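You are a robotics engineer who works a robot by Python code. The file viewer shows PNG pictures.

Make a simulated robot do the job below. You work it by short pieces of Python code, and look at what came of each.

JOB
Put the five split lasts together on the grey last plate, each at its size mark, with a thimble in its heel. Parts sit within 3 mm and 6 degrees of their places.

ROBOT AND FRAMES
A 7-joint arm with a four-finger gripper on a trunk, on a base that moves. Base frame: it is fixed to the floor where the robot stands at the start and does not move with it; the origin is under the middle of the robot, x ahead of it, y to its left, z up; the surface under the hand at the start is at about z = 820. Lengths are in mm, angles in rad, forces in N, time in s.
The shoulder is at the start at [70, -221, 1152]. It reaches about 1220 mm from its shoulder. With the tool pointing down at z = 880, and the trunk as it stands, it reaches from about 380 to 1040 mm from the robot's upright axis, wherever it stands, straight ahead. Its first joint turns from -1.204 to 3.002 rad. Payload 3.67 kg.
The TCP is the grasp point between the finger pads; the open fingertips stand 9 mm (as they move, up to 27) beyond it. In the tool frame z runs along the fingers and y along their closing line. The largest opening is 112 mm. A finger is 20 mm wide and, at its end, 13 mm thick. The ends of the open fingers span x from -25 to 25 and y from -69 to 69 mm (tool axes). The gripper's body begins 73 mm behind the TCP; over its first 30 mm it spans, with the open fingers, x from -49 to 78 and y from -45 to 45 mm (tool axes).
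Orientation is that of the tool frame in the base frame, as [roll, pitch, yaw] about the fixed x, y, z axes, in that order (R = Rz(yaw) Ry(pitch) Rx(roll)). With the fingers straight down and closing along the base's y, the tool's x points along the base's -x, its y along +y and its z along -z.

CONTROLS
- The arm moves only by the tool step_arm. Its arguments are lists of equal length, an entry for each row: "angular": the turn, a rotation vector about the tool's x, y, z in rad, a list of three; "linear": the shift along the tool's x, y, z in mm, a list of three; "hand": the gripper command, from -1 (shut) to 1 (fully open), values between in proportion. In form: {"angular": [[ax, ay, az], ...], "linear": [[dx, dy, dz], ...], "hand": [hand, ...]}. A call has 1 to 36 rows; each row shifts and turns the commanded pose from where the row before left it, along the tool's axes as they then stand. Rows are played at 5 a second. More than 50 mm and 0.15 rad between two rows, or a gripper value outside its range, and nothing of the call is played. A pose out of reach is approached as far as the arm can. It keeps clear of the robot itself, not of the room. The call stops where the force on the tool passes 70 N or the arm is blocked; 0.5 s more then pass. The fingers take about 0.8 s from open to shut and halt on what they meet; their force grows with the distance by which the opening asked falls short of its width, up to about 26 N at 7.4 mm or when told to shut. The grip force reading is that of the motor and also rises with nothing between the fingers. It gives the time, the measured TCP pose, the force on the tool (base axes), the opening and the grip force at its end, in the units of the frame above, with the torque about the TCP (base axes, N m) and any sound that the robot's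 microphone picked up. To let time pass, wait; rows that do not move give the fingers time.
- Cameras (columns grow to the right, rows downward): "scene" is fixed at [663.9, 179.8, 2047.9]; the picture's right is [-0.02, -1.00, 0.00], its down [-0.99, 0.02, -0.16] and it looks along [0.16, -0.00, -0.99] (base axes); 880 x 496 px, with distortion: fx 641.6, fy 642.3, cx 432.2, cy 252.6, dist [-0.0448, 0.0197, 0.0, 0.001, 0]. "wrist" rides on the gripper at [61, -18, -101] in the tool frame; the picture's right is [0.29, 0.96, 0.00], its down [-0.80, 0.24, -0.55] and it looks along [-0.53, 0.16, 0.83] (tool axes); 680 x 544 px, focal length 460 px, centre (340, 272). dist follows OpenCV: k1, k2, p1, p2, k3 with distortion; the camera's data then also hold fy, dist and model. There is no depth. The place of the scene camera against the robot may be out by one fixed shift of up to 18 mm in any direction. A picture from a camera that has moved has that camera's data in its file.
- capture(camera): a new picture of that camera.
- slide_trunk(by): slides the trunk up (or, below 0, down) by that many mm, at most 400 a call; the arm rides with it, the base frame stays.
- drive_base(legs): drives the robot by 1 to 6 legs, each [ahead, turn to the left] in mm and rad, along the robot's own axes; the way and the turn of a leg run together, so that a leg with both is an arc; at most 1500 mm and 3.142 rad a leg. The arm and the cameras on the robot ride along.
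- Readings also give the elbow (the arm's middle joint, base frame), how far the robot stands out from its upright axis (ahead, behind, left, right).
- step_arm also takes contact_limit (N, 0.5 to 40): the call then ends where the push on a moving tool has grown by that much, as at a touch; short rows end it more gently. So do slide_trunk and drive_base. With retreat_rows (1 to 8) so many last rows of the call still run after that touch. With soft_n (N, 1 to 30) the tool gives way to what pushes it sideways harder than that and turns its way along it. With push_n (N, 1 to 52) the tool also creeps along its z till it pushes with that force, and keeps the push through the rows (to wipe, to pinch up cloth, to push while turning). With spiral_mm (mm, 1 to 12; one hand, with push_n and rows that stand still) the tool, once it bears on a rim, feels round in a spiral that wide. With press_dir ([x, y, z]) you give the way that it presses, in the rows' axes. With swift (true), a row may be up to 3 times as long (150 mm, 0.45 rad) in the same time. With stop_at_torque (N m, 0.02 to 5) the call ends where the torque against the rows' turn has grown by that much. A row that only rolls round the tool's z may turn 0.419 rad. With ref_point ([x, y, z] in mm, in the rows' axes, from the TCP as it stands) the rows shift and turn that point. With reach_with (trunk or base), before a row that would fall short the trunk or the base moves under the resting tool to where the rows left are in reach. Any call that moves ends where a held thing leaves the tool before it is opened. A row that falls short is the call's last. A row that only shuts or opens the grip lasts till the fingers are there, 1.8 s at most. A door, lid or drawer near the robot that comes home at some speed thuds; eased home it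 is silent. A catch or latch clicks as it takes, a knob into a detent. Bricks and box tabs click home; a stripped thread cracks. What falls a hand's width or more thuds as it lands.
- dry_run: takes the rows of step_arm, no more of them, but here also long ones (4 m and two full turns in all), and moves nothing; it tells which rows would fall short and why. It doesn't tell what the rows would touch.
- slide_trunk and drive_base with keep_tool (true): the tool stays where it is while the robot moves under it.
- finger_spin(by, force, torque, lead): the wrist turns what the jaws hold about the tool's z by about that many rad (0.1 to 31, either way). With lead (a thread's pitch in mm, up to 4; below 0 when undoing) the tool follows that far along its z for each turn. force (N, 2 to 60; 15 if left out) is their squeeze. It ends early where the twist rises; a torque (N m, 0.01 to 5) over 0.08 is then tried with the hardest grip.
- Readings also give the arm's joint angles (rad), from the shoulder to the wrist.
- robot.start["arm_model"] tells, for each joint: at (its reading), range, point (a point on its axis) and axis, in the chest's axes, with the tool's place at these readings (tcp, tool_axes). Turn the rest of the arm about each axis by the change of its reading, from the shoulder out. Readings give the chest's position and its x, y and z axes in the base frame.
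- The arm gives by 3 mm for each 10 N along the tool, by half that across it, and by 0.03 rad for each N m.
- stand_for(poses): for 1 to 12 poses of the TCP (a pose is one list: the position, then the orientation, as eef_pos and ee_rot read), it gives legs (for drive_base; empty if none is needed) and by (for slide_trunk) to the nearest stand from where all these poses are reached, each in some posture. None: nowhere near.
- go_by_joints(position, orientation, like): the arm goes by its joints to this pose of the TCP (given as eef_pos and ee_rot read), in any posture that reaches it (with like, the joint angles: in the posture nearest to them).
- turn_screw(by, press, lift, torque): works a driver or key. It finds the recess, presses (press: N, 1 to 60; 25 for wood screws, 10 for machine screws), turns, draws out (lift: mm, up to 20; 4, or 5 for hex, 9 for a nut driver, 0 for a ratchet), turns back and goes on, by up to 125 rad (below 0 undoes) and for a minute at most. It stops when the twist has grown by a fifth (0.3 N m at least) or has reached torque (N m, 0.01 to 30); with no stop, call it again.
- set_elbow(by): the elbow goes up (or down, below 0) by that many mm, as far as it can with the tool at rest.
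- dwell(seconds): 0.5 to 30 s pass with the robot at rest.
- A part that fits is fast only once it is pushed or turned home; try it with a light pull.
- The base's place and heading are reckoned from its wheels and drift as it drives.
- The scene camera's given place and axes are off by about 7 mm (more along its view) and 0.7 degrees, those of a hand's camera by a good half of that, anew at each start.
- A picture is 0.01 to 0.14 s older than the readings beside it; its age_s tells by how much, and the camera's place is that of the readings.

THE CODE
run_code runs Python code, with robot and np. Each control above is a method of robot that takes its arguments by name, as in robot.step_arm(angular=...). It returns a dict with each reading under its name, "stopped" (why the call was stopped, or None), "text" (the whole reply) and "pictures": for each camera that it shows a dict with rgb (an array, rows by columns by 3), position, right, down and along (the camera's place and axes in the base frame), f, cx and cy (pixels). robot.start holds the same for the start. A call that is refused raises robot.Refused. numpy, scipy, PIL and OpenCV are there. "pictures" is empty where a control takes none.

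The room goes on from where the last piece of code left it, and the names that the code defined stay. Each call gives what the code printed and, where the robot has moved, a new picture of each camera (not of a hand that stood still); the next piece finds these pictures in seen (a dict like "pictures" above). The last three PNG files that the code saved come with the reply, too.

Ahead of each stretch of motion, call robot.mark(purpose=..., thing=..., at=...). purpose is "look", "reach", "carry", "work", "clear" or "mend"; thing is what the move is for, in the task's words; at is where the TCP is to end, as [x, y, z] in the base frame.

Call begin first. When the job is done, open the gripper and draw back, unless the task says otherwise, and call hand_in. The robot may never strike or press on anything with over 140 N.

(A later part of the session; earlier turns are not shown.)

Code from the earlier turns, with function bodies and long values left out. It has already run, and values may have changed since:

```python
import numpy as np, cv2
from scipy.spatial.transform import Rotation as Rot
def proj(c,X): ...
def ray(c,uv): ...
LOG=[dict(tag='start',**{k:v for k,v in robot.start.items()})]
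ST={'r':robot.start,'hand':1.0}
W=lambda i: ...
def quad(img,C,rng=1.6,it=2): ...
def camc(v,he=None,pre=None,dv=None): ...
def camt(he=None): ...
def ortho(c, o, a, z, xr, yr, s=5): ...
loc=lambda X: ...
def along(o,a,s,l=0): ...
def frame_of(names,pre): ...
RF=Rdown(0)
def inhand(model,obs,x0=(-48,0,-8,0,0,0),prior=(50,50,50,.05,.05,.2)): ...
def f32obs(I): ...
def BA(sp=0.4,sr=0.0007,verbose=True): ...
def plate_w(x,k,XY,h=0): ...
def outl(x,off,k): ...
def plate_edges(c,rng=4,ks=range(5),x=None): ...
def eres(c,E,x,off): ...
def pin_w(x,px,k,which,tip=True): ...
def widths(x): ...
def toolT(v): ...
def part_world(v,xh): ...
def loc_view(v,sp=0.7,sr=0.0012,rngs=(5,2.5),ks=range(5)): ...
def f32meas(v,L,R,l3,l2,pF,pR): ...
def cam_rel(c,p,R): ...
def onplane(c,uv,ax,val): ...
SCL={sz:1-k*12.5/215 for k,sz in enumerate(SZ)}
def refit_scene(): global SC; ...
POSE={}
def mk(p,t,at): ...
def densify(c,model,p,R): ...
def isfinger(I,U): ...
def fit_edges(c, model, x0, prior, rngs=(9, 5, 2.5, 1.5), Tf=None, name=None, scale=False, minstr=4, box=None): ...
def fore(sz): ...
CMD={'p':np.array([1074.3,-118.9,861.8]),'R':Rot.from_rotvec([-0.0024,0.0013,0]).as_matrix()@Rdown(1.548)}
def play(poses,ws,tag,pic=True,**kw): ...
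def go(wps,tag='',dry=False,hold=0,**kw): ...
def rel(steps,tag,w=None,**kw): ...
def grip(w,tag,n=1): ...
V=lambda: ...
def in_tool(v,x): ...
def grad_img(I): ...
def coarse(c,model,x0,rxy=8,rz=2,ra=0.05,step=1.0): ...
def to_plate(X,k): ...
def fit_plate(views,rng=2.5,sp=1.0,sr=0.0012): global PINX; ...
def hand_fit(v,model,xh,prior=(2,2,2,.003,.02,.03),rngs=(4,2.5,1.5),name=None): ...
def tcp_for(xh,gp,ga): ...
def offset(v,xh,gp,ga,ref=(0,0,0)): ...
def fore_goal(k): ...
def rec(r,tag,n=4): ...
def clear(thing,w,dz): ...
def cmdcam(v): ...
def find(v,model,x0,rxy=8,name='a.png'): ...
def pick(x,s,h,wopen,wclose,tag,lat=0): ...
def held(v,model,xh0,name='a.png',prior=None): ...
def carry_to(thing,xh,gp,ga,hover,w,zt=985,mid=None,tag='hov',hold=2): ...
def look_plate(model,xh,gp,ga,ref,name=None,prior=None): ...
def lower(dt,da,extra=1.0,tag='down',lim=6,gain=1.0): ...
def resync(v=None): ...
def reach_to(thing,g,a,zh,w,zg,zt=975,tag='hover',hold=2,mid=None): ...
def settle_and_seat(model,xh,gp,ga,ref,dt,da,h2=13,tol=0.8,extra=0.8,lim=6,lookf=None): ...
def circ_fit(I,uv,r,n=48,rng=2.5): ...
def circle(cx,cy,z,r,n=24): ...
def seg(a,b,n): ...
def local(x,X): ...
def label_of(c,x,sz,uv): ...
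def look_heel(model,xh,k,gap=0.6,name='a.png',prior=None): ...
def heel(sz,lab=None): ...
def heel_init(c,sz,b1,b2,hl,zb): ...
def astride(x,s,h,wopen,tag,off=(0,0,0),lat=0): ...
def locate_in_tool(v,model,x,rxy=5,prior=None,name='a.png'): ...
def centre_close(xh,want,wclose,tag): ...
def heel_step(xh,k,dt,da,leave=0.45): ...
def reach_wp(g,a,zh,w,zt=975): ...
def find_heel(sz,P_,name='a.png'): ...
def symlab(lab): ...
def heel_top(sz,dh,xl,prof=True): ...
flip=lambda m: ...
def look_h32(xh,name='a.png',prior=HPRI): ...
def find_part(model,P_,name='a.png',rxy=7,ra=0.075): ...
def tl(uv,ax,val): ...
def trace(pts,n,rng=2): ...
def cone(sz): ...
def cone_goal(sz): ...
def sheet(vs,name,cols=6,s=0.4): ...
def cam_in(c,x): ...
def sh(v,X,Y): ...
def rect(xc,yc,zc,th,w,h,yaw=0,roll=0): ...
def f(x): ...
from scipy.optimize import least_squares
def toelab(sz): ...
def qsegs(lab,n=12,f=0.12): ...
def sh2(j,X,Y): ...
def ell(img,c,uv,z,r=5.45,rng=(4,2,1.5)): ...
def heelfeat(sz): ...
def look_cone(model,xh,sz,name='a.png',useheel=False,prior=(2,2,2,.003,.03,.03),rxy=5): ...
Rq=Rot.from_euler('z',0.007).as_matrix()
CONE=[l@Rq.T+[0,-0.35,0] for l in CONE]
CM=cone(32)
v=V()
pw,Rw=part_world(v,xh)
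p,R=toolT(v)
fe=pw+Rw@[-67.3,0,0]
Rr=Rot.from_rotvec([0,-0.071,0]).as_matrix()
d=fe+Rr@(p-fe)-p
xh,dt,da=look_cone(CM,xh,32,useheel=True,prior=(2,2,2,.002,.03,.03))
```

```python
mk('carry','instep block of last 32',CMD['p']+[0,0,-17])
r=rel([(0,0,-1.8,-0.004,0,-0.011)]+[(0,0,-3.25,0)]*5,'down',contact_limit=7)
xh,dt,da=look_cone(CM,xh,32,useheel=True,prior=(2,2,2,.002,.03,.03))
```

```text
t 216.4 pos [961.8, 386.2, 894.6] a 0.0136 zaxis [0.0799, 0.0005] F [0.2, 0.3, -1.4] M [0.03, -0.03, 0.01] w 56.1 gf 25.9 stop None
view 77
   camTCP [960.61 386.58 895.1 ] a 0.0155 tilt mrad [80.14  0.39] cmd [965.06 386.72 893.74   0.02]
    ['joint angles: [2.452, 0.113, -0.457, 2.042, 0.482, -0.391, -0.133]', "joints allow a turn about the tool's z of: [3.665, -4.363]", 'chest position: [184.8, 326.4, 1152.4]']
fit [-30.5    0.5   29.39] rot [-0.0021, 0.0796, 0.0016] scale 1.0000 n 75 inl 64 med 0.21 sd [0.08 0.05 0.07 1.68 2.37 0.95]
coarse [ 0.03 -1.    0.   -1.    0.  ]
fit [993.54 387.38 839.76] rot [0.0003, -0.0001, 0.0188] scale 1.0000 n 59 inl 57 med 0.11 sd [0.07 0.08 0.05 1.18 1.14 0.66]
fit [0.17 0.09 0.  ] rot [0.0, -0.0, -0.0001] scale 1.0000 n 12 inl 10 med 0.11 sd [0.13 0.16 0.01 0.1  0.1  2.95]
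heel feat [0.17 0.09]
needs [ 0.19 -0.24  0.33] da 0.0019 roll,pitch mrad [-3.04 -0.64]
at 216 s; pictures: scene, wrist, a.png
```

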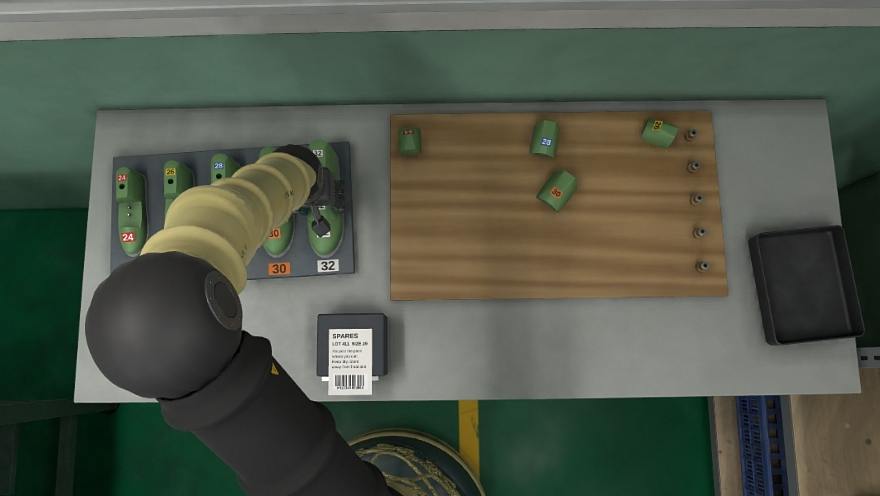

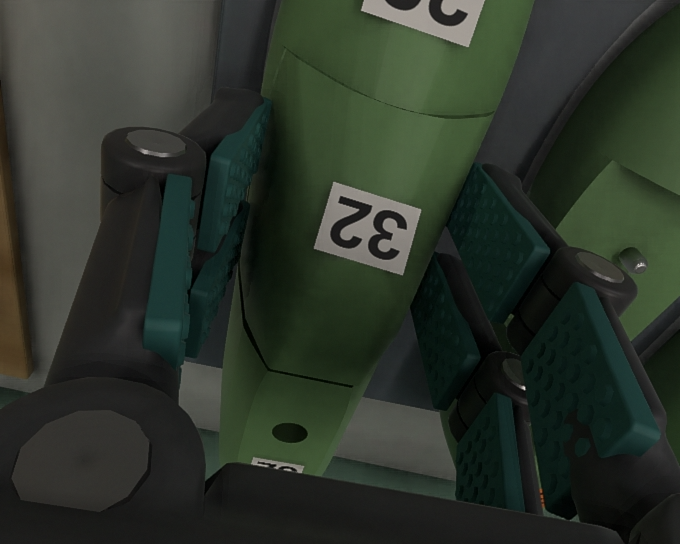

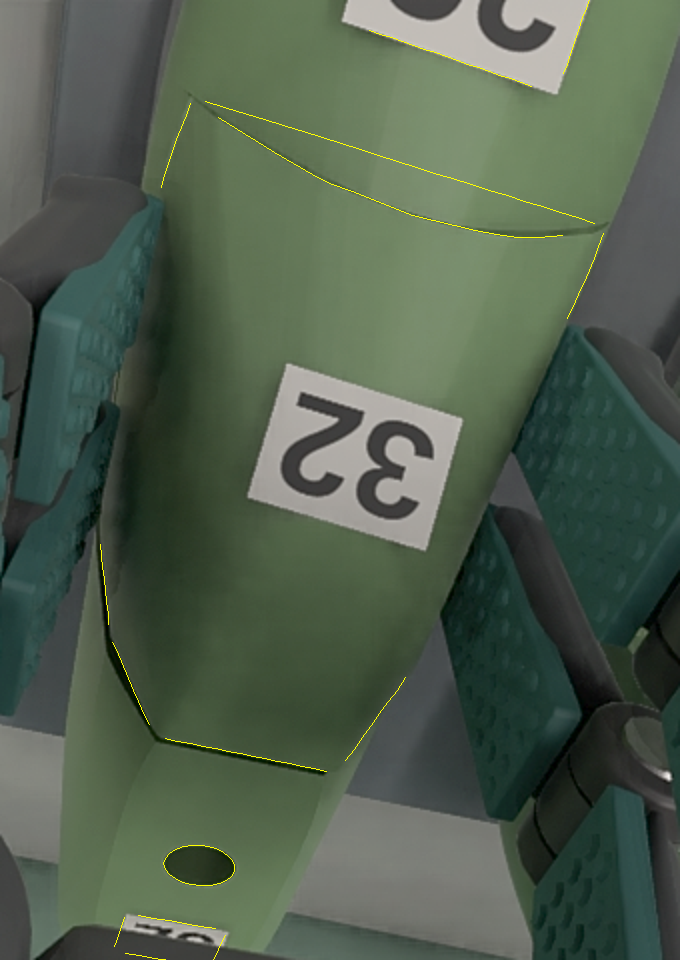

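```python
print(LOG[71]['eef_pos'],LOG[71]['grip_width'])
r=rel([(0,0,-1.2,0),(0,0,-1.2,0)],'press',contact_limit=6); print(r.get('sound'),r['text'][-400:])
xh,dt,da=look_cone(CM,xh,32,useheel=True,prior=(2,2,2,.002,.03,.03),name=None)
```

```text
[840.3, -48.5, 912.5] 69.4
t 217.6 pos [962.3, 385.9, 894.5] a 0.0116 zaxis [0.0799, 0.0003] F [-0.5, -0.1, 0.8] M [0.03, 0.03, 0.0] w 56.1 gf 25.8 stop stopped in row 2: the force on the tool changed by as much as was asked; the commanded pose now lies on the row's line, as far along as the tool got
view 78
   camTCP [961.01 386.28 895.02] a 0.0151 tilt mrad [80.07  1.6 ] cmd [965.06 386.72 891.34   0.02]
    ['joint angles: [2.452, 0.115, -0.457, 2.04, 0.482, -0.391, -0.133]', "joints allow a turn about the tool's z of: [3.665, -4.363]", 'chest position: [184.7, 326.4, 1152.3]']
None avel left (down, up): [-600.0, 240.0]
robot x, y, heading: [182.9, 329.9, 0.742]
stands out: [668.0, 280.0, 300.0, 541.0]
chest position: [184.7, 326.4, 1152.3]
chest axes: [[0.7355, 0.6775, -0.0001], [-0.6775, 0.7355, 0.0003], [0.0003, -0.0002, 1.0]]
stopped in row 2: the force on the tool changed by as much as was asked; the commanded pose now lies on the row's line, as far along as the tool got
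fit [-30.53   0.49  29.41] rot [-0.0011, 0.079, 0.0006] scale 1.0000 n 76 inl 62 med 0.25 sd [0.07 0.05 0.06 1.73 2.34 1.02]
coarse [ 0.03 -1.    0.   -1.    0.  ]
fit [993.56 387.4  839.77] rot [0.0004, -0.0001, 0.0192] scale 1.0000 n 59 inl 57 med 0.13 sd [0.07 0.08 0.05 1.18 1.14 0.67]
fit [0.16 0.13 0.  ] rot [-0.0, -0.0, 0.0] scale 1.0000 n 12 inl 12 med 0.16 sd [0.13 0.16 0.01 0.1  0.1  2.95]
heel feat [0.16 0.13]
needs [-0.22  0.02  0.46] da 0.0034 roll,pitch mrad [-0.78 -1.17]
at 218 s; pictures: scene, wrist
```

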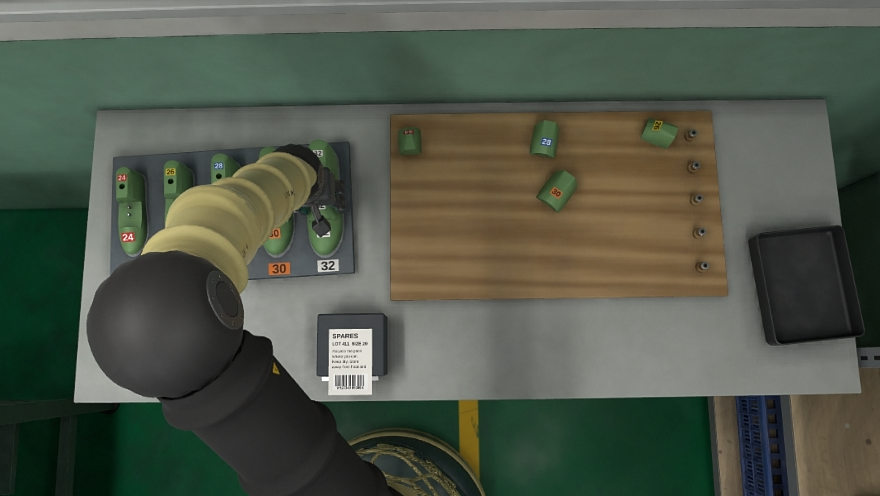

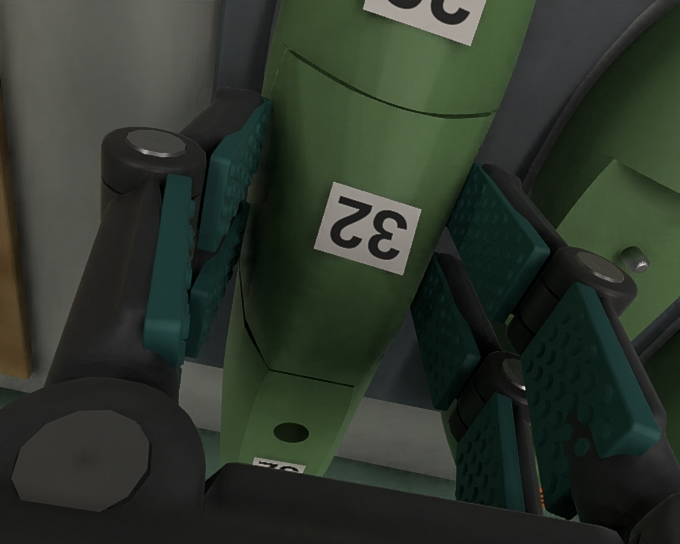

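```python
CMD['p']=np.array([962.6,386.5,895.3])
def leave(thing,w,dz,tilt=0):
    mk('clear',thing,CMD['p']+[0,0,dz]); ST['nopic']=True
    n=max(2,int(np.ceil(dz/22))); f=np.array([0.6]+[1]*(n-1)); f=f/f.sum()*dz; t=np.r_[0,np.ones(n-1)]/(n-1)*tilt
    r=rel([(0,0,0,0)]+[(0,0,z,0,0,ty) for z,ty in zip(f,t)],'clear '+thing,w=w); ST['nopic']=False; return r
r=leave('instep block of last 32',70,42,0.078)
P_=POSE['c30']; g=along(P_,P_[3],-30)
r=reach_to('instep block of last 30',g,P_[3],908,70,857,zt=965,hold=2)
CM=cone(30); x=find_part(CM,P_)
```

```text
t 219.0 pos [961.1, 385.2, 934.8] a 0.0126 zaxis [0.002, 0.0016] F [-0.1, -0.8, 0.3] M [-0.02, -0.03, 0.0] w 69.8 gf 0.0 stop None
    ['joint angles: [2.494, 0.082, -0.499, 2.004, 0.447, -0.564, -0.106]', "joints allow a turn about the tool's z of: [3.665, -4.189]", 'chest position: [185.0, 326.4, 1152.3]']
t 222.4 pos [979.7, -61.3, 907.6] a -0.6606 zaxis [0.0014, -0.0031] F [-0.1, -0.4, -0.3] M [0.0, 0.0, -0.02] w 69.8 gf 0.0 stop None
view 80
   camTCP [980.58 -60.62 906.68] a -0.6594 tilt mrad [ 0.56 -2.14] cmd [978.34 -61.68 908.    -0.67]
    ['mean force: [0.2, -0.02, -0.23]', 'joint angles: [2.616, 0.567, -1.1, 1.871, 0.435, -0.59, -0.127]', "joints allow a turn about the tool's z of: [3.665, -3.491]", 'chest position: [184.6, 327.0, 1151.9]']
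coarse [ 0.06 -1.    2.    0.   -0.03]
fit [1001.48  -78.01  829.89] rot [-0.0001, 0.0003, -0.6774] scale 1.0000 n 94 inl 91 med 0.13 sd [0.04 0.05 0.12 0.5  1.6  1.18]
at 222 s; pictures: scene, wrist, a.png
```

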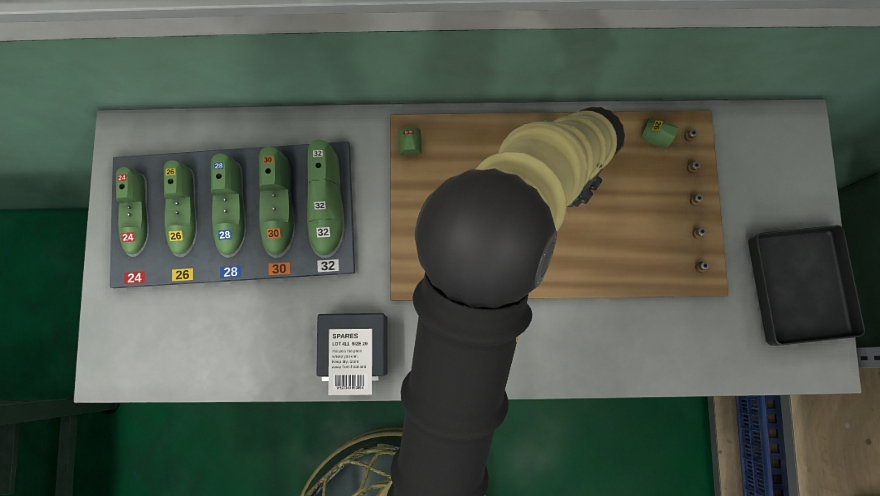

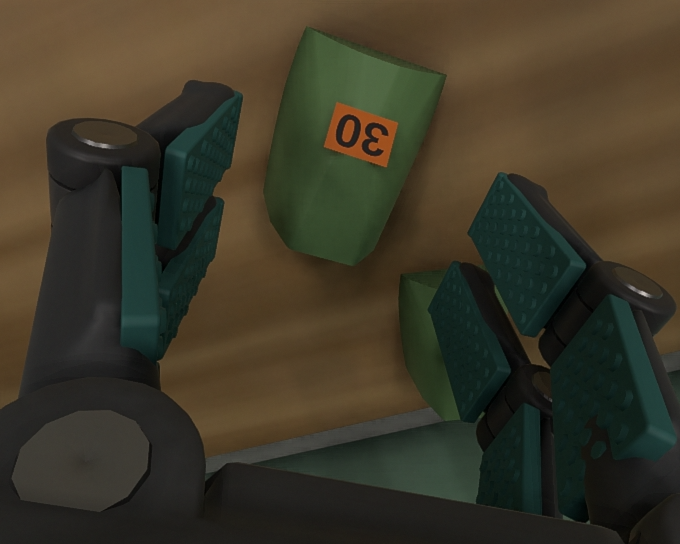

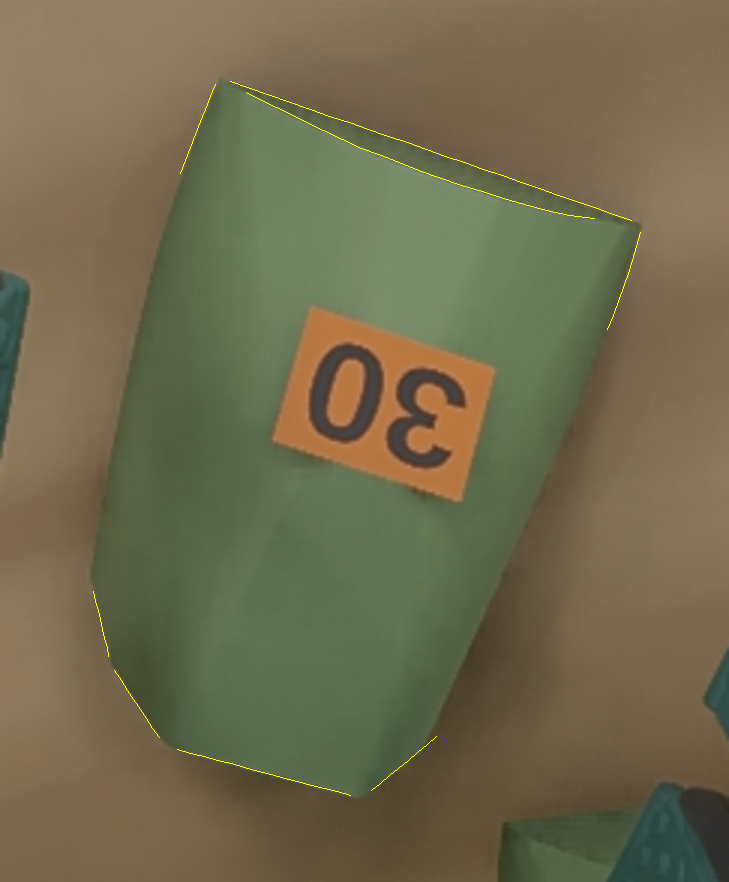

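```python
r=pick(x,-31,28,70,38,'c30 closed')
xh=held(V(),CM,np.array([-31,0,26.5,0,0,0]),prior=(2,2,2,.002,.004,.03))
```

```text
t 224.3 pos [978.2, -58.1, 858.8] a -0.6786 zaxis [-0.003, -0.0022] F [-1.8, 0.1, 3.4] M [-0.03, 0.02, 0.05] w 52.1 gf 25.8 stop None
view 81
   camTCP [978.36 -58.6  858.93] a -0.6780 tilt mrad [-1.23  0.09] cmd [977.32 -58.58 857.89  -0.68]
    ['mean force: [-0.83, -0.21, 1.18]', 'joint angles: [2.574, 0.632, -1.049, 1.868, 0.449, -0.52, -0.119]', "joints allow a turn about the tool's z of: [3.665, -3.491]", 'chest position: [184.3, 327.0, 1151.9]']
coarse [ 0.06  0.    0.   -2.    0.  ]
fit [-30.87   0.31  28.4 ] rot [-0.0014, -0.0003, -0.0032] scale 1.0000 n 94 inl 92 med 0.08 sd [0.04 0.05 0.07 1.67 1.77 0.98]
at 224 s; pictures: scene, wrist, a.png
```

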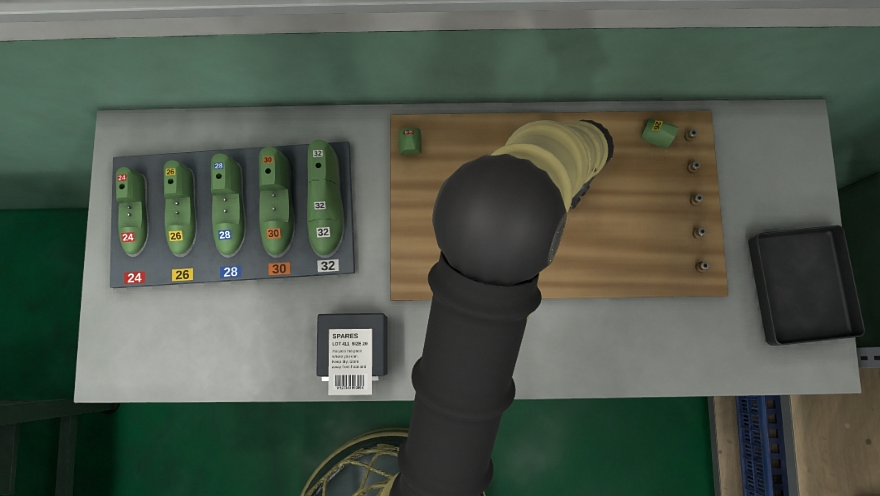

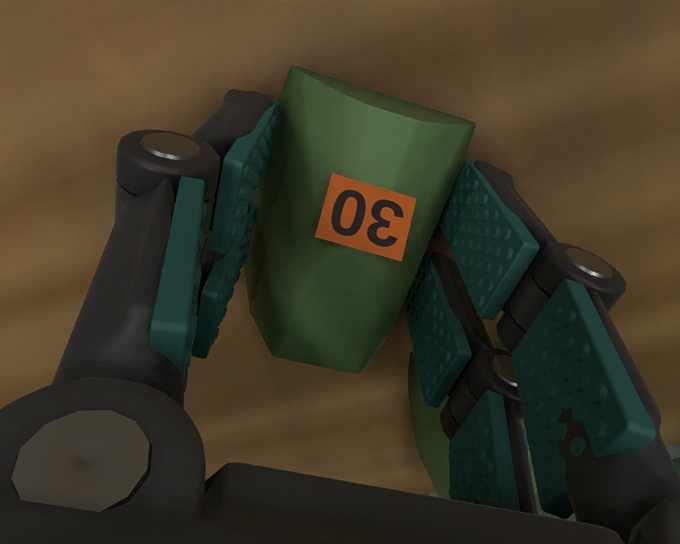

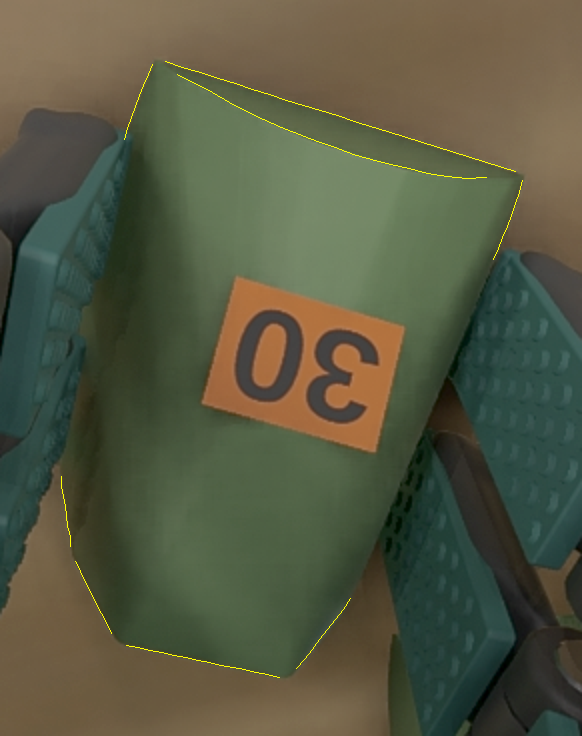

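```python
def cam_held(v,xh):
    ct=camt(); Rh=RF.T@Rot.from_rotvec(xh[3:]).as_matrix()
    return dict(position=Rh.T@(ct['position']-xh[:3]),right=Rh.T@ct['right'],down=Rh.T@ct['down'],along=Rh.T@ct['along'],f=ct['f'],cx=ct['cx'],cy=ct['cy'],rgb=W(v)['rgb'])
c1=cam_in(camc(80),x); c2=cam_held(81,xh)
q1=quad(c1['rgb'],quad(c1['rgb'],[(336,102),(398,122),(387,168),(324,146)],3)); q2=quad(c2['rgb'],quad(c2['rgb'],[(332,174),(417,198),(403,261),(315,238)],3))
S=least_squares(lambda y:np.r_[(proj(c1,rect(*y))-q1).ravel(),(proj(c2,rect(*y))-q2).ravel()],[-33,0,31,0.35,22,16,0],loss='soft_l1'); print(S.x,S.x[:3]/SCL[30],S.fun.round(1)); CL=S.x.copy()
def conelab(sz): s=SCL[sz]/SCL[30]; return rect(CL[0]*s,CL[1]*s,CL[2]*s,*CL[3:])
def with_label(sz,v,xh,model=None):
    c=cam_held(v,xh); L4=conelab(sz); q=quad(c['rgb'],quad(c['rgb'],proj(c,L4),4)); n=np.cross(L4[1]-L4[0],L4[3]-L4[0]); d=ray(c,q)
    P=c['position']+d*(((L4[0]-c['position'])@n)/(d@n))[:,None]; print('label shift',(P-L4).mean(0),np.linalg.norm(P[0]-P[1]),np.linalg.norm(P[1]-P[2])); return cone(sz)+qsegs(P,12)
CM=with_label(30,81,xh)
gp,ga=cone_goal(30)
r=carry_to('instep block of last 30',xh,gp+[-3.5,0,0],ga,25,38,zt=972)
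xh,dt,da=look_cone(CM,xh,30)
```

```text
[-43.93  -0.69  36.39   0.65  20.45  14.89  -0.02] [-46.64  -0.74  38.63] [-0.4 -0.7 -0.2  0.2 -0.1  0.4 -0.  -0.  -0.1 -0.2  0.   0.3  0.1 -0.5  0.6  0.3]
label shift [ 0.   -0.03  0.  ] 20.38091581812233 15.081270783157816
t 228.4 pos [958.1, 480.3, 921.5] a 0.0296 zaxis [-0.0019, -0.0037] F [0.1, -0.2, -1.4] M [-0.03, -0.01, -0.05] w 52.1 gf 25.6 stop None
view 82
   camTCP [955.49 479.57 920.03] a 0.0314 tilt mrad [-0.1  -3.32] cmd [956.85 479.62 920.83   0.03]
    ['mean force: [0.24, 0.0, -1.58]', 'joint angles: [2.419, -0.023, -0.407, 1.927, 0.504, -0.6, -0.012]', "joints allow a turn about the tool's z of: [2.094, -4.363]", 'chest position: [183.3, 326.3, 1151.8]']
fit [-30.87   0.34  28.42] rot [-0.0005, 0.0002, -0.0032] scale 1.0000 n 139 inl 131 med 0.13 sd [0.03 0.05 0.06 1.03 0.95 0.84]
coarse [ 0.04 -1.    0.   -1.    0.  ]
fit [989.44 480.96 839.25] rot [0.0, 0.0, 0.027] scale 1.0000 n 35 inl 35 med 0.06 sd [0.07 0.2  0.42 1.2  1.2  2.23]
fit [-0.12  0.05  0.  ] rot [0.0, -0.0, -0.0001] scale 1.0000 n 24 inl 24 med 0.24 sd [0.08 0.15 0.01 0.1  0.1  2.9 ]
heel feat [-0.12  0.05]
needs [  3.1    0.21 -25.24] da -0.0011 roll,pitch mrad [-3.85  0.41]
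at 228 s; pictures: scene, wrist, a.png
```

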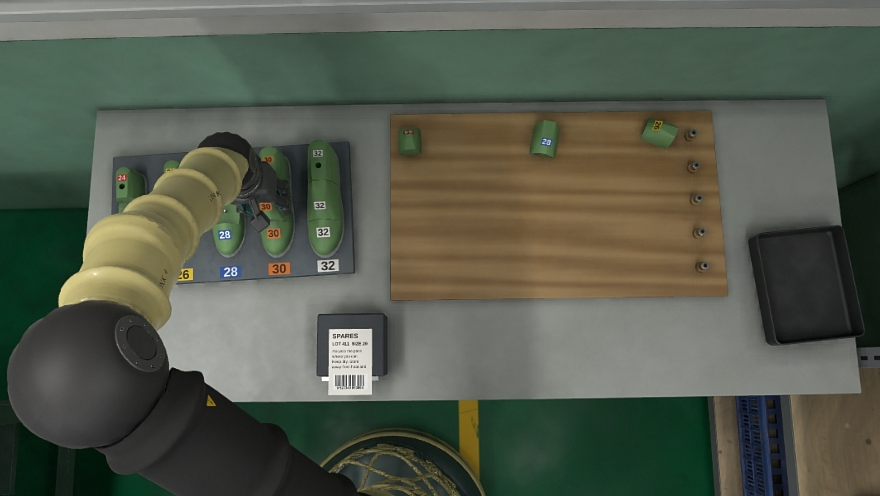

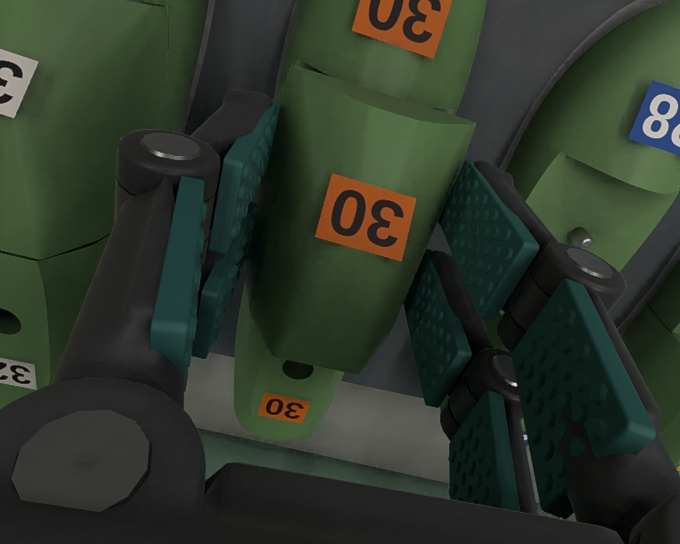

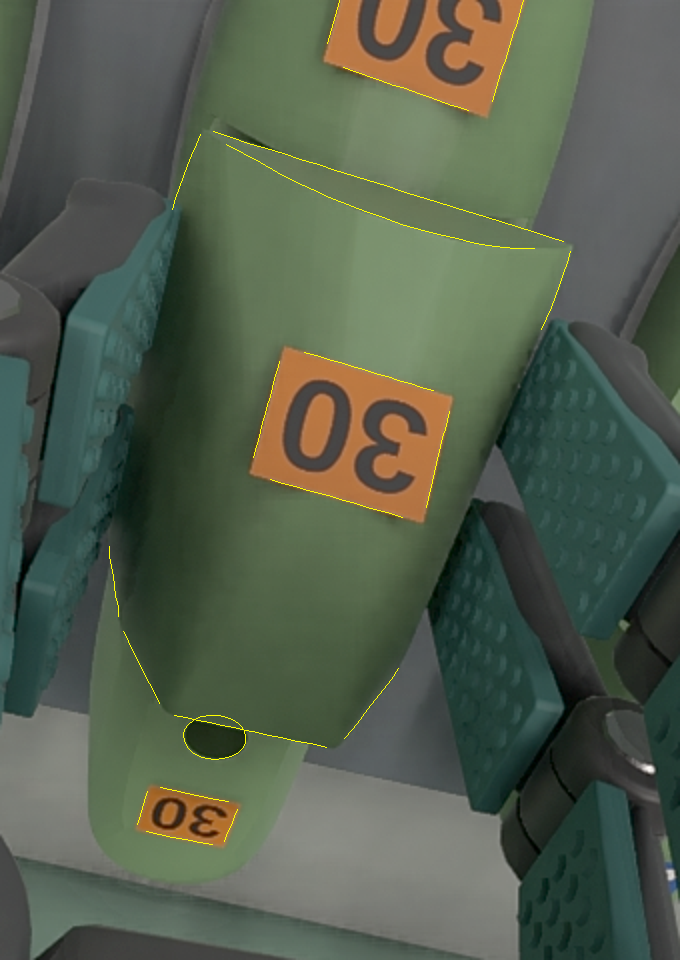

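```python
r=rel([(2.3,0.15,-2.2,0),(1.2,0.1,-1.8,0),(0,0,0,0)],'hov2',contact_limit=8)
xh,dt,da=look_cone(CM,xh,30,useheel=True)
```

```text
t 229.3 pos [960.1, 480.3, 915.7] a 0.0296 zaxis [-0.0019, -0.0037] F [-0.1, 0.0, -0.1] M [0.04, 0.01, 0.02] w 52.1 gf 26.3 stop None
view 83
   camTCP [959.42 479.91 915.81] a 0.0301 tilt mrad [-0.03 -4.19] cmd [960.35 479.87 916.83   0.03]
    ['joint angles: [2.409, -0.019, -0.405, 1.918, 0.504, -0.599, -0.01]', "joints allow a turn about the tool's z of: [2.269, -4.363]", 'chest position: [183.3, 326.4, 1151.8]']
fit [-30.8    0.27  28.4 ] rot [-0.0016, 0.0015, -0.0036] scale 1.0000 n 139 inl 122 med 0.12 sd [0.03 0.05 0.06 1.05 0.97 0.84]
coarse [ 0.04  0.   -1.   -1.    0.  ]
fit [990.71 480.34 839.5 ] rot [0.0002, -0.0004, 0.0267] scale 1.0000 n 77 inl 75 med 0.15 sd [0.06 0.08 0.06 1.18 1.11 0.58]
fit [0.05 0.01 0.  ] rot [0.0, -0.0, -0.0001] scale 1.0000 n 24 inl 24 med 0.26 sd [0.08 0.15 0.01 0.1  0.1  2.89]
heel feat [0.05 0.01]
needs [  0.51  -0.66 -20.83] da 0.0002 roll,pitch mrad [-5.79  1.62]
at 229 s; pictures: scene, wrist, a.png
```

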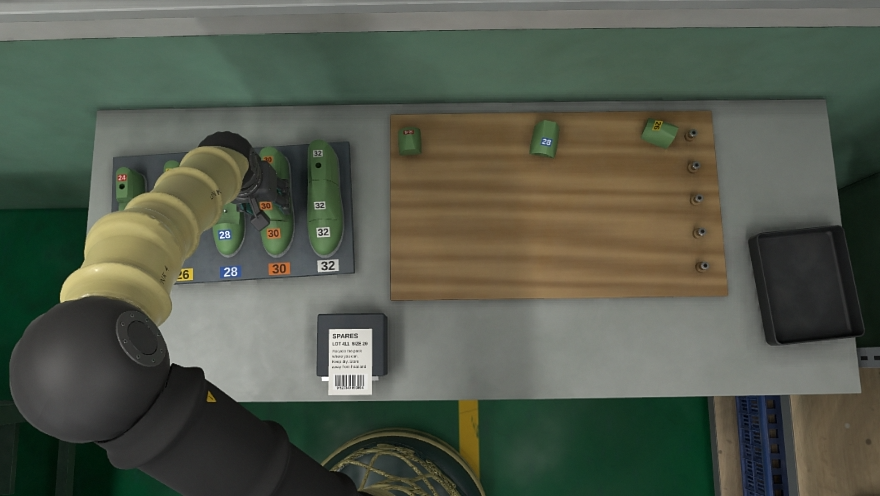

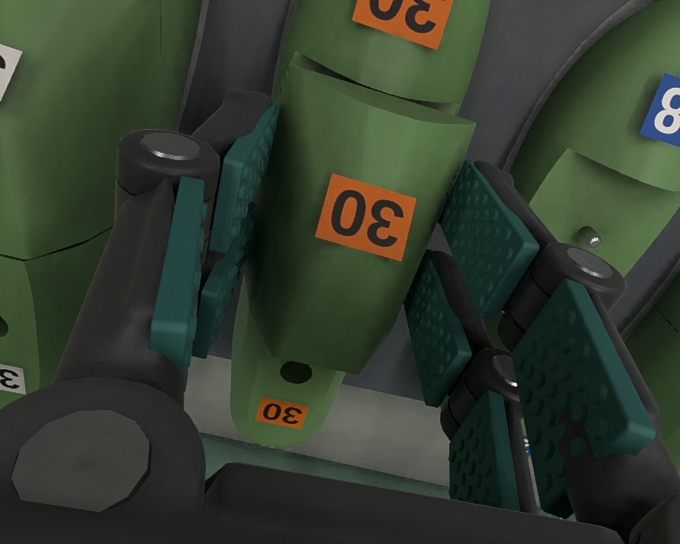

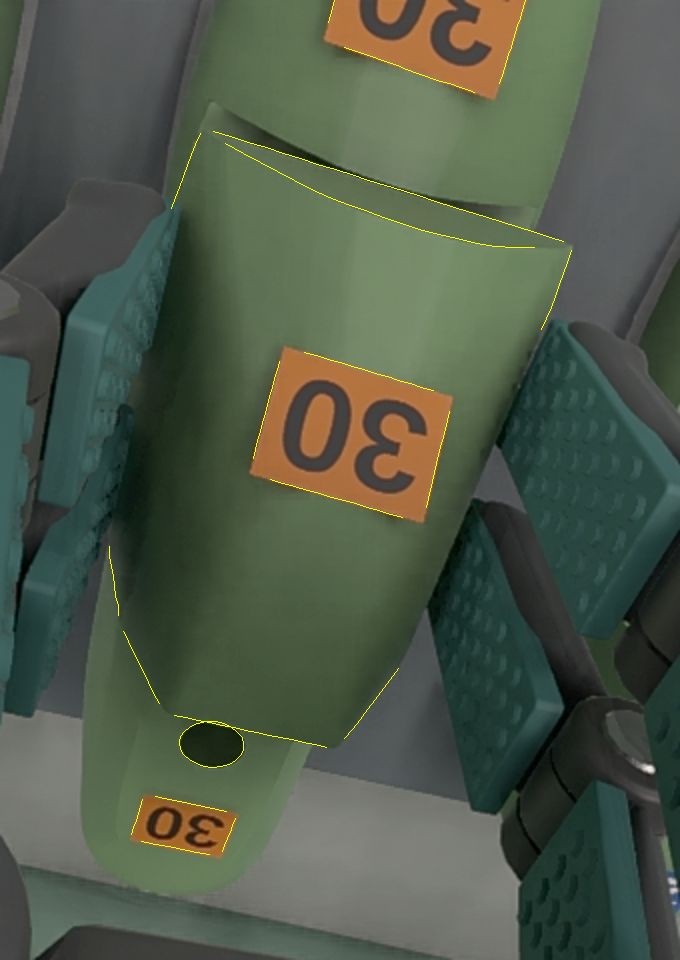

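```python
def seat_cone(dt,da,bias=0.6,extra=2.6,lim=7):
    D=-dt[2]+extra-1.0; n=int(np.ceil(D/3.3))
    return rel([(dt[0]+bias,dt[1],-0.3,da),(0,0,-0.7,0)]+[(0,0,-D/n,0)]*n,'down',contact_limit=lim)
r=seat_cone(dt,da)
xh,dt,da=look_cone(CM,xh,30,useheel=True)
```

```text
t 231.4 pos [961.9, 480.5, 894.7] a 0.0296 zaxis [-0.0019, -0.0037] F [-0.1, 0.7, 1.7] M [0.0, 0.03, 0.01] w 52.1 gf 25.9 stop None
view 84
   camTCP [960.   481.13 892.97] a 0.0298 tilt mrad [-1.29 -2.76] cmd [961.47 479.22 893.4    0.03]
    ['joint angles: [2.379, 0.0, -0.391, 1.915, 0.51, -0.564, -0.017]', "joints allow a turn about the tool's z of: [2.967, -4.363]", 'chest position: [183.2, 326.4, 1151.9]']
fit [-30.97   0.19  28.37] rot [0.0002, -0.0026, -0.0074] scale 1.0000 n 124 inl 102 med 0.12 sd [0.05 0.06 0.06 1.12 1.22 1.02]
coarse [ 0.04  0.    1.   -2.    0.  ]
fit [990.63 482.14 838.51] rot [0.0004, 0.0002, 0.024] scale 1.0000 n 69 inl 66 med 0.09 sd [0.06 0.08 0.05 1.18 1.09 0.58]
fit [0.05 0.09 0.  ] rot [0.0, -0.0, -0.0002] scale 1.0000 n 14 inl 13 med 0.12 sd [0.1  0.15 0.01 0.1  0.1  2.94]
heel feat [0.05 0.09]
needs [-0.28 -0.07  1.11] da 0.0016 roll,pitch mrad [-2.51 -1.24]
at 231 s; pictures: scene, wrist, a.png
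```

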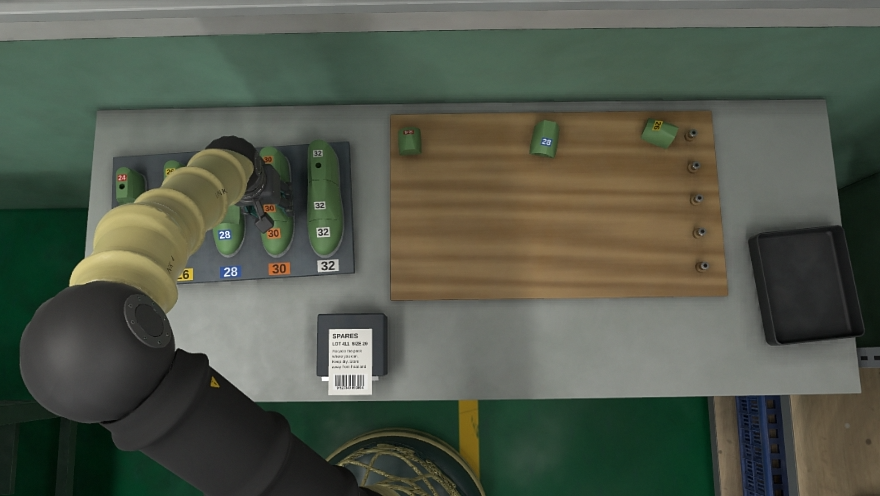

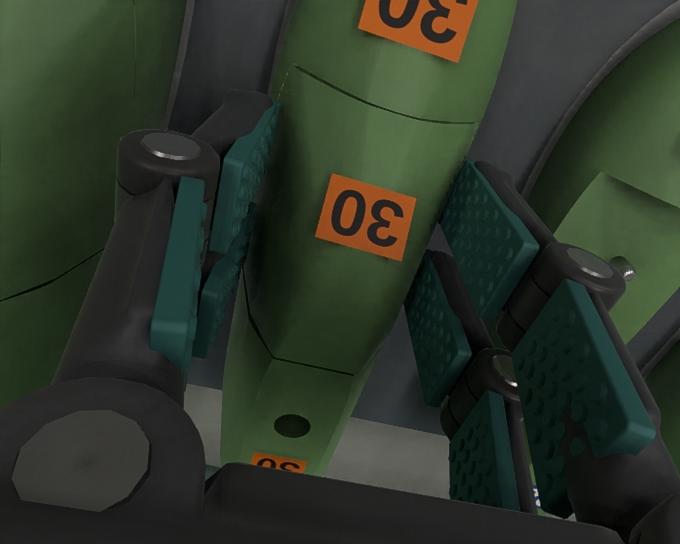

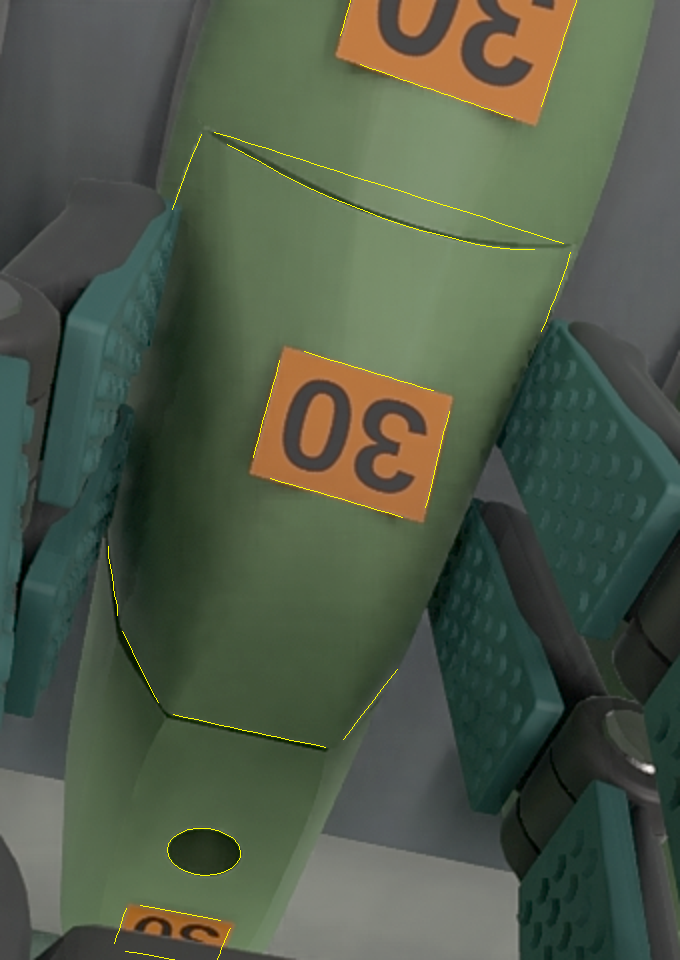

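```python
r=leave('instep block of last 30',66,44)
P_=POSE['c28']; g=along(P_,P_[3],-30)
r=reach_to('instep block of last 28',g,P_[3],905,66,857,zt=968,hold=2)
CM=cone(28); x=find_part(CM,P_)
```

```text
t 232.7 pos [963.2, 479.8, 936.5] a 0.0386 zaxis [-0.0019, -0.0037] F [-0.4, 0.6, -0.8] M [0.01, 0.02, 0.02] w 66.3 gf 0.2 stop None
    ['joint angles: [2.438, -0.023, -0.415, 1.915, 0.483, -0.63, -0.005]', "joints allow a turn about the tool's z of: [1.92, -4.363]", 'chest position: [183.6, 326.4, 1151.8]']
t 237.3 pos [1083.1, -43.5, 902.5] a -0.2166 zaxis [-0.0028, 0.0012] F [0.4, -0.4, -0.2] M [0.0, -0.04, -0.01] w 66.3 gf 0.1 stop None
view 86
   camTCP [1082.25  -45.57  904.76] a -0.2166 tilt mrad [-0.57 -0.27] cmd [1079.13  -42.87  905.     -0.22]
    ['mean force: [-0.01, 0.02, -0.37]', 'joint angles: [2.539, 0.637, -0.965, 1.628, 0.29, -0.703, -0.349]', "joints allow a turn about the tool's z of: [3.84, -3.142]", 'chest position: [186.6, 324.3, 1152.3]']
coarse [ 0.06 -1.   -3.    1.   -0.03]
fit [1107.68  -51.85  831.3 ] rot [-0.0, -0.0007, -0.2386] scale 1.0000 n 94 inl 91 med 0.14 sd [0.04 0.05 0.12 0.5  1.63 1.27]
at 237 s; pictures: scene, wrist, a.png
```

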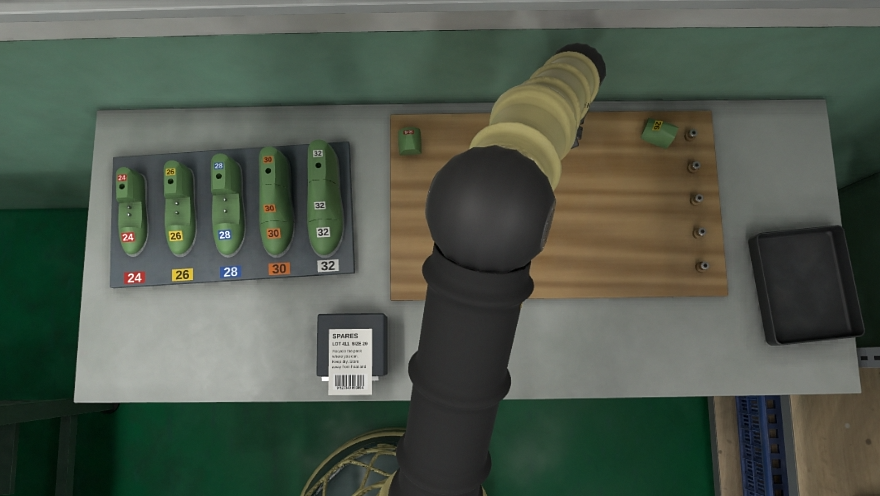

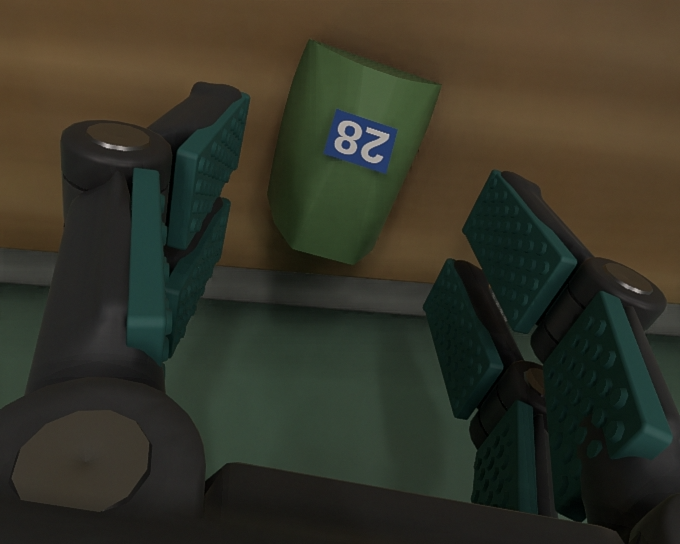

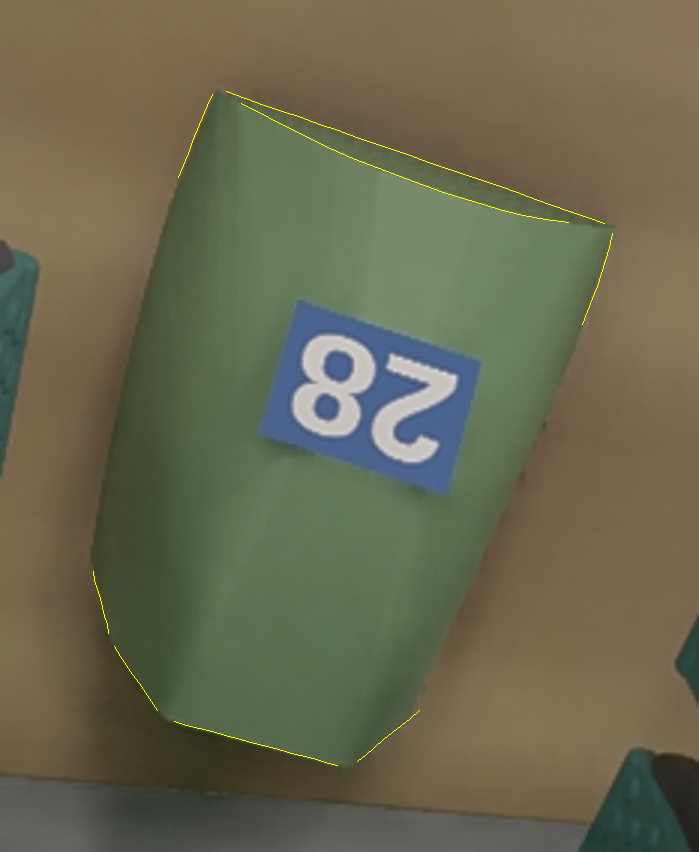

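```python
x2=x+[-0.5,0.9,-0.8,0,0,0]
r=pick(x2,-30,28,66,35,'c28 closed')
xh=held(V(),CM,np.array([-30,0,27,0,0,0]),prior=(2,2,2,.002,.004,.03)); CM=with_label(28,V(),xh)
```

```text
t 239.6 pos [1081.4, -42.1, 858.5] a -0.2376 zaxis [0.0026, 0.002] F [-3.0, 3.1, 5.5] M [-0.08, 0.0, -0.04] w 48.7 gf 26.2 stop None
view 87
   camTCP [1080.38  -41.48  857.92] a -0.2369 tilt mrad [1.85 0.49] cmd [1078.03  -43.86  858.5    -0.24]
    ['mean force: [-0.09, 0.21, 0.51]', 'joint angles: [2.492, 0.691, -0.922, 1.621, 0.298, -0.642, -0.337]', "joints allow a turn about the tool's z of: [3.84, -3.316]", 'chest position: [183.6, 326.2, 1152.2]']
coarse [ 0.06 -1.    1.   -2.    0.  ]
fit [-28.41   0.44  28.12] rot [-0.0028, 0.0014, 0.001] scale 1.0000 n 94 inl 89 med 0.13 sd [0.04 0.05 0.08 1.73 1.9  1.06]
label shift [0.01 0.08 0.  ] 20.389607173409672 14.991455119861975
at 240 s; pictures: scene, wrist, a.png
```

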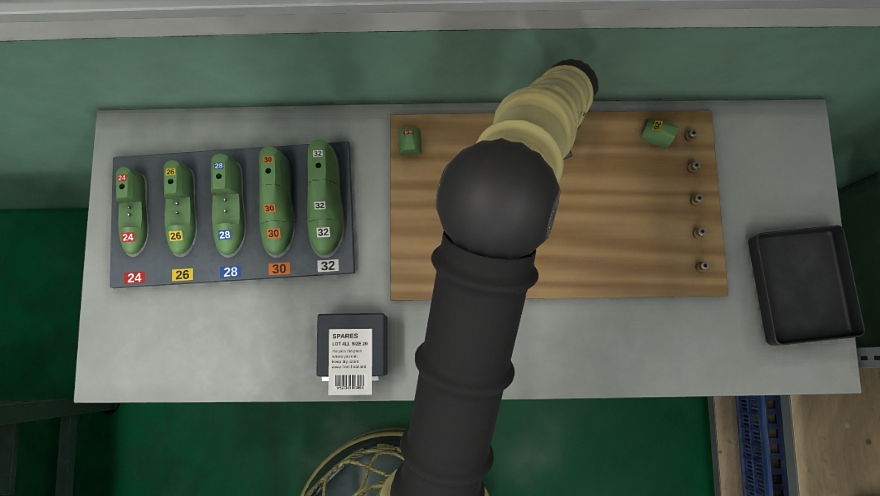

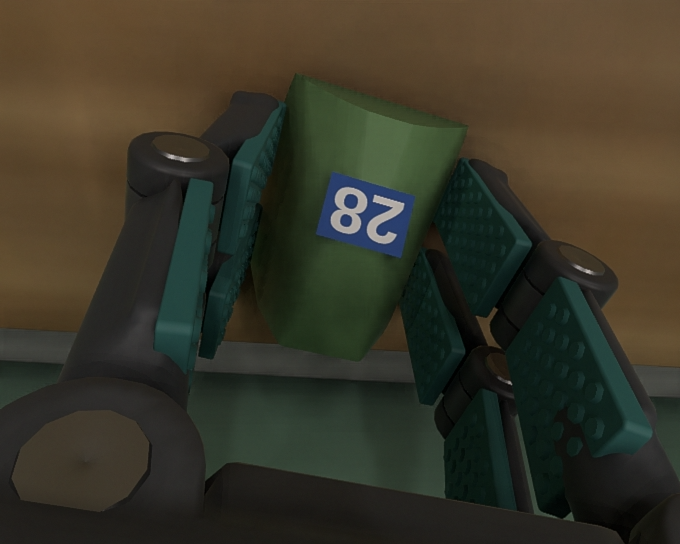

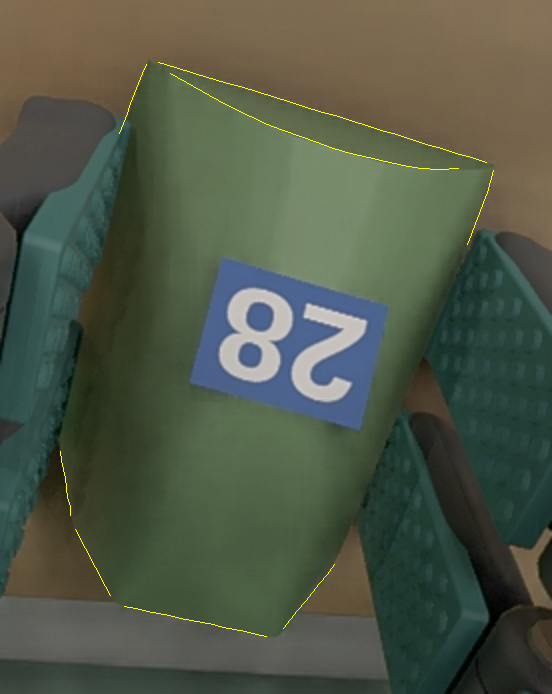

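```python
gp,ga=cone_goal(28)
r=carry_to('instep block of last 28',xh,gp+[-4.5,-0.7,0],ga,24,35,zt=972)
xh,dt,da=look_cone(CM,xh,28,rxy=6)
```

```text
t 244.6 pos [952.6, 572.2, 916.8] a 0.0406 zaxis [-0.003, 0.0005] F [0.4, 1.0, -0.4] M [0.04, -0.01, -0.06] w 48.7 gf 26.4 stop None
view 88
   camTCP [951.15 572.19 917.34] a 0.0421 tilt mrad [-2.22  3.37] cmd [954.32 572.   917.87   0.04]
    ['mean force: [0.07, 0.3, -0.83]', 'joint angles: [2.365, -0.12, -0.344, 1.822, 0.541, -0.667, 0.091]', "joints allow a turn about the tool's z of: [1.222, -4.363]", 'chest position: [184.9, 328.0, 1152.6]']
fit [-28.42   0.48  28.12] rot [-0.0027, 0.0013, 0.0014] scale 1.0000 n 133 inl 125 med 0.09 sd [0.03 0.05 0.07 1.08 1.06 0.89]
coarse [ 0.06 -1.    0.   -1.    0.  ]
fit [986.41 574.02 839.35] rot [0.0001, -0.0, 0.0366] scale 1.0000 n 51 inl 51 med 0.07 sd [0.06 0.19 0.28 1.2  1.19 2.14]
fit [ 0.04 -0.35  0.  ] rot [0.0, 0.0, -0.0008] scale 1.0000 n 24 inl 22 med 0.16 sd [0.09 0.14 0.01 0.1  0.1  2.9 ]
heel feat [ 0.04 -0.35]
needs [  6.94   0.24 -24.45] da -0.0070 roll,pitch mrad [0.72 3.33]
at 245 s; pictures: scene, wrist, a.png
```

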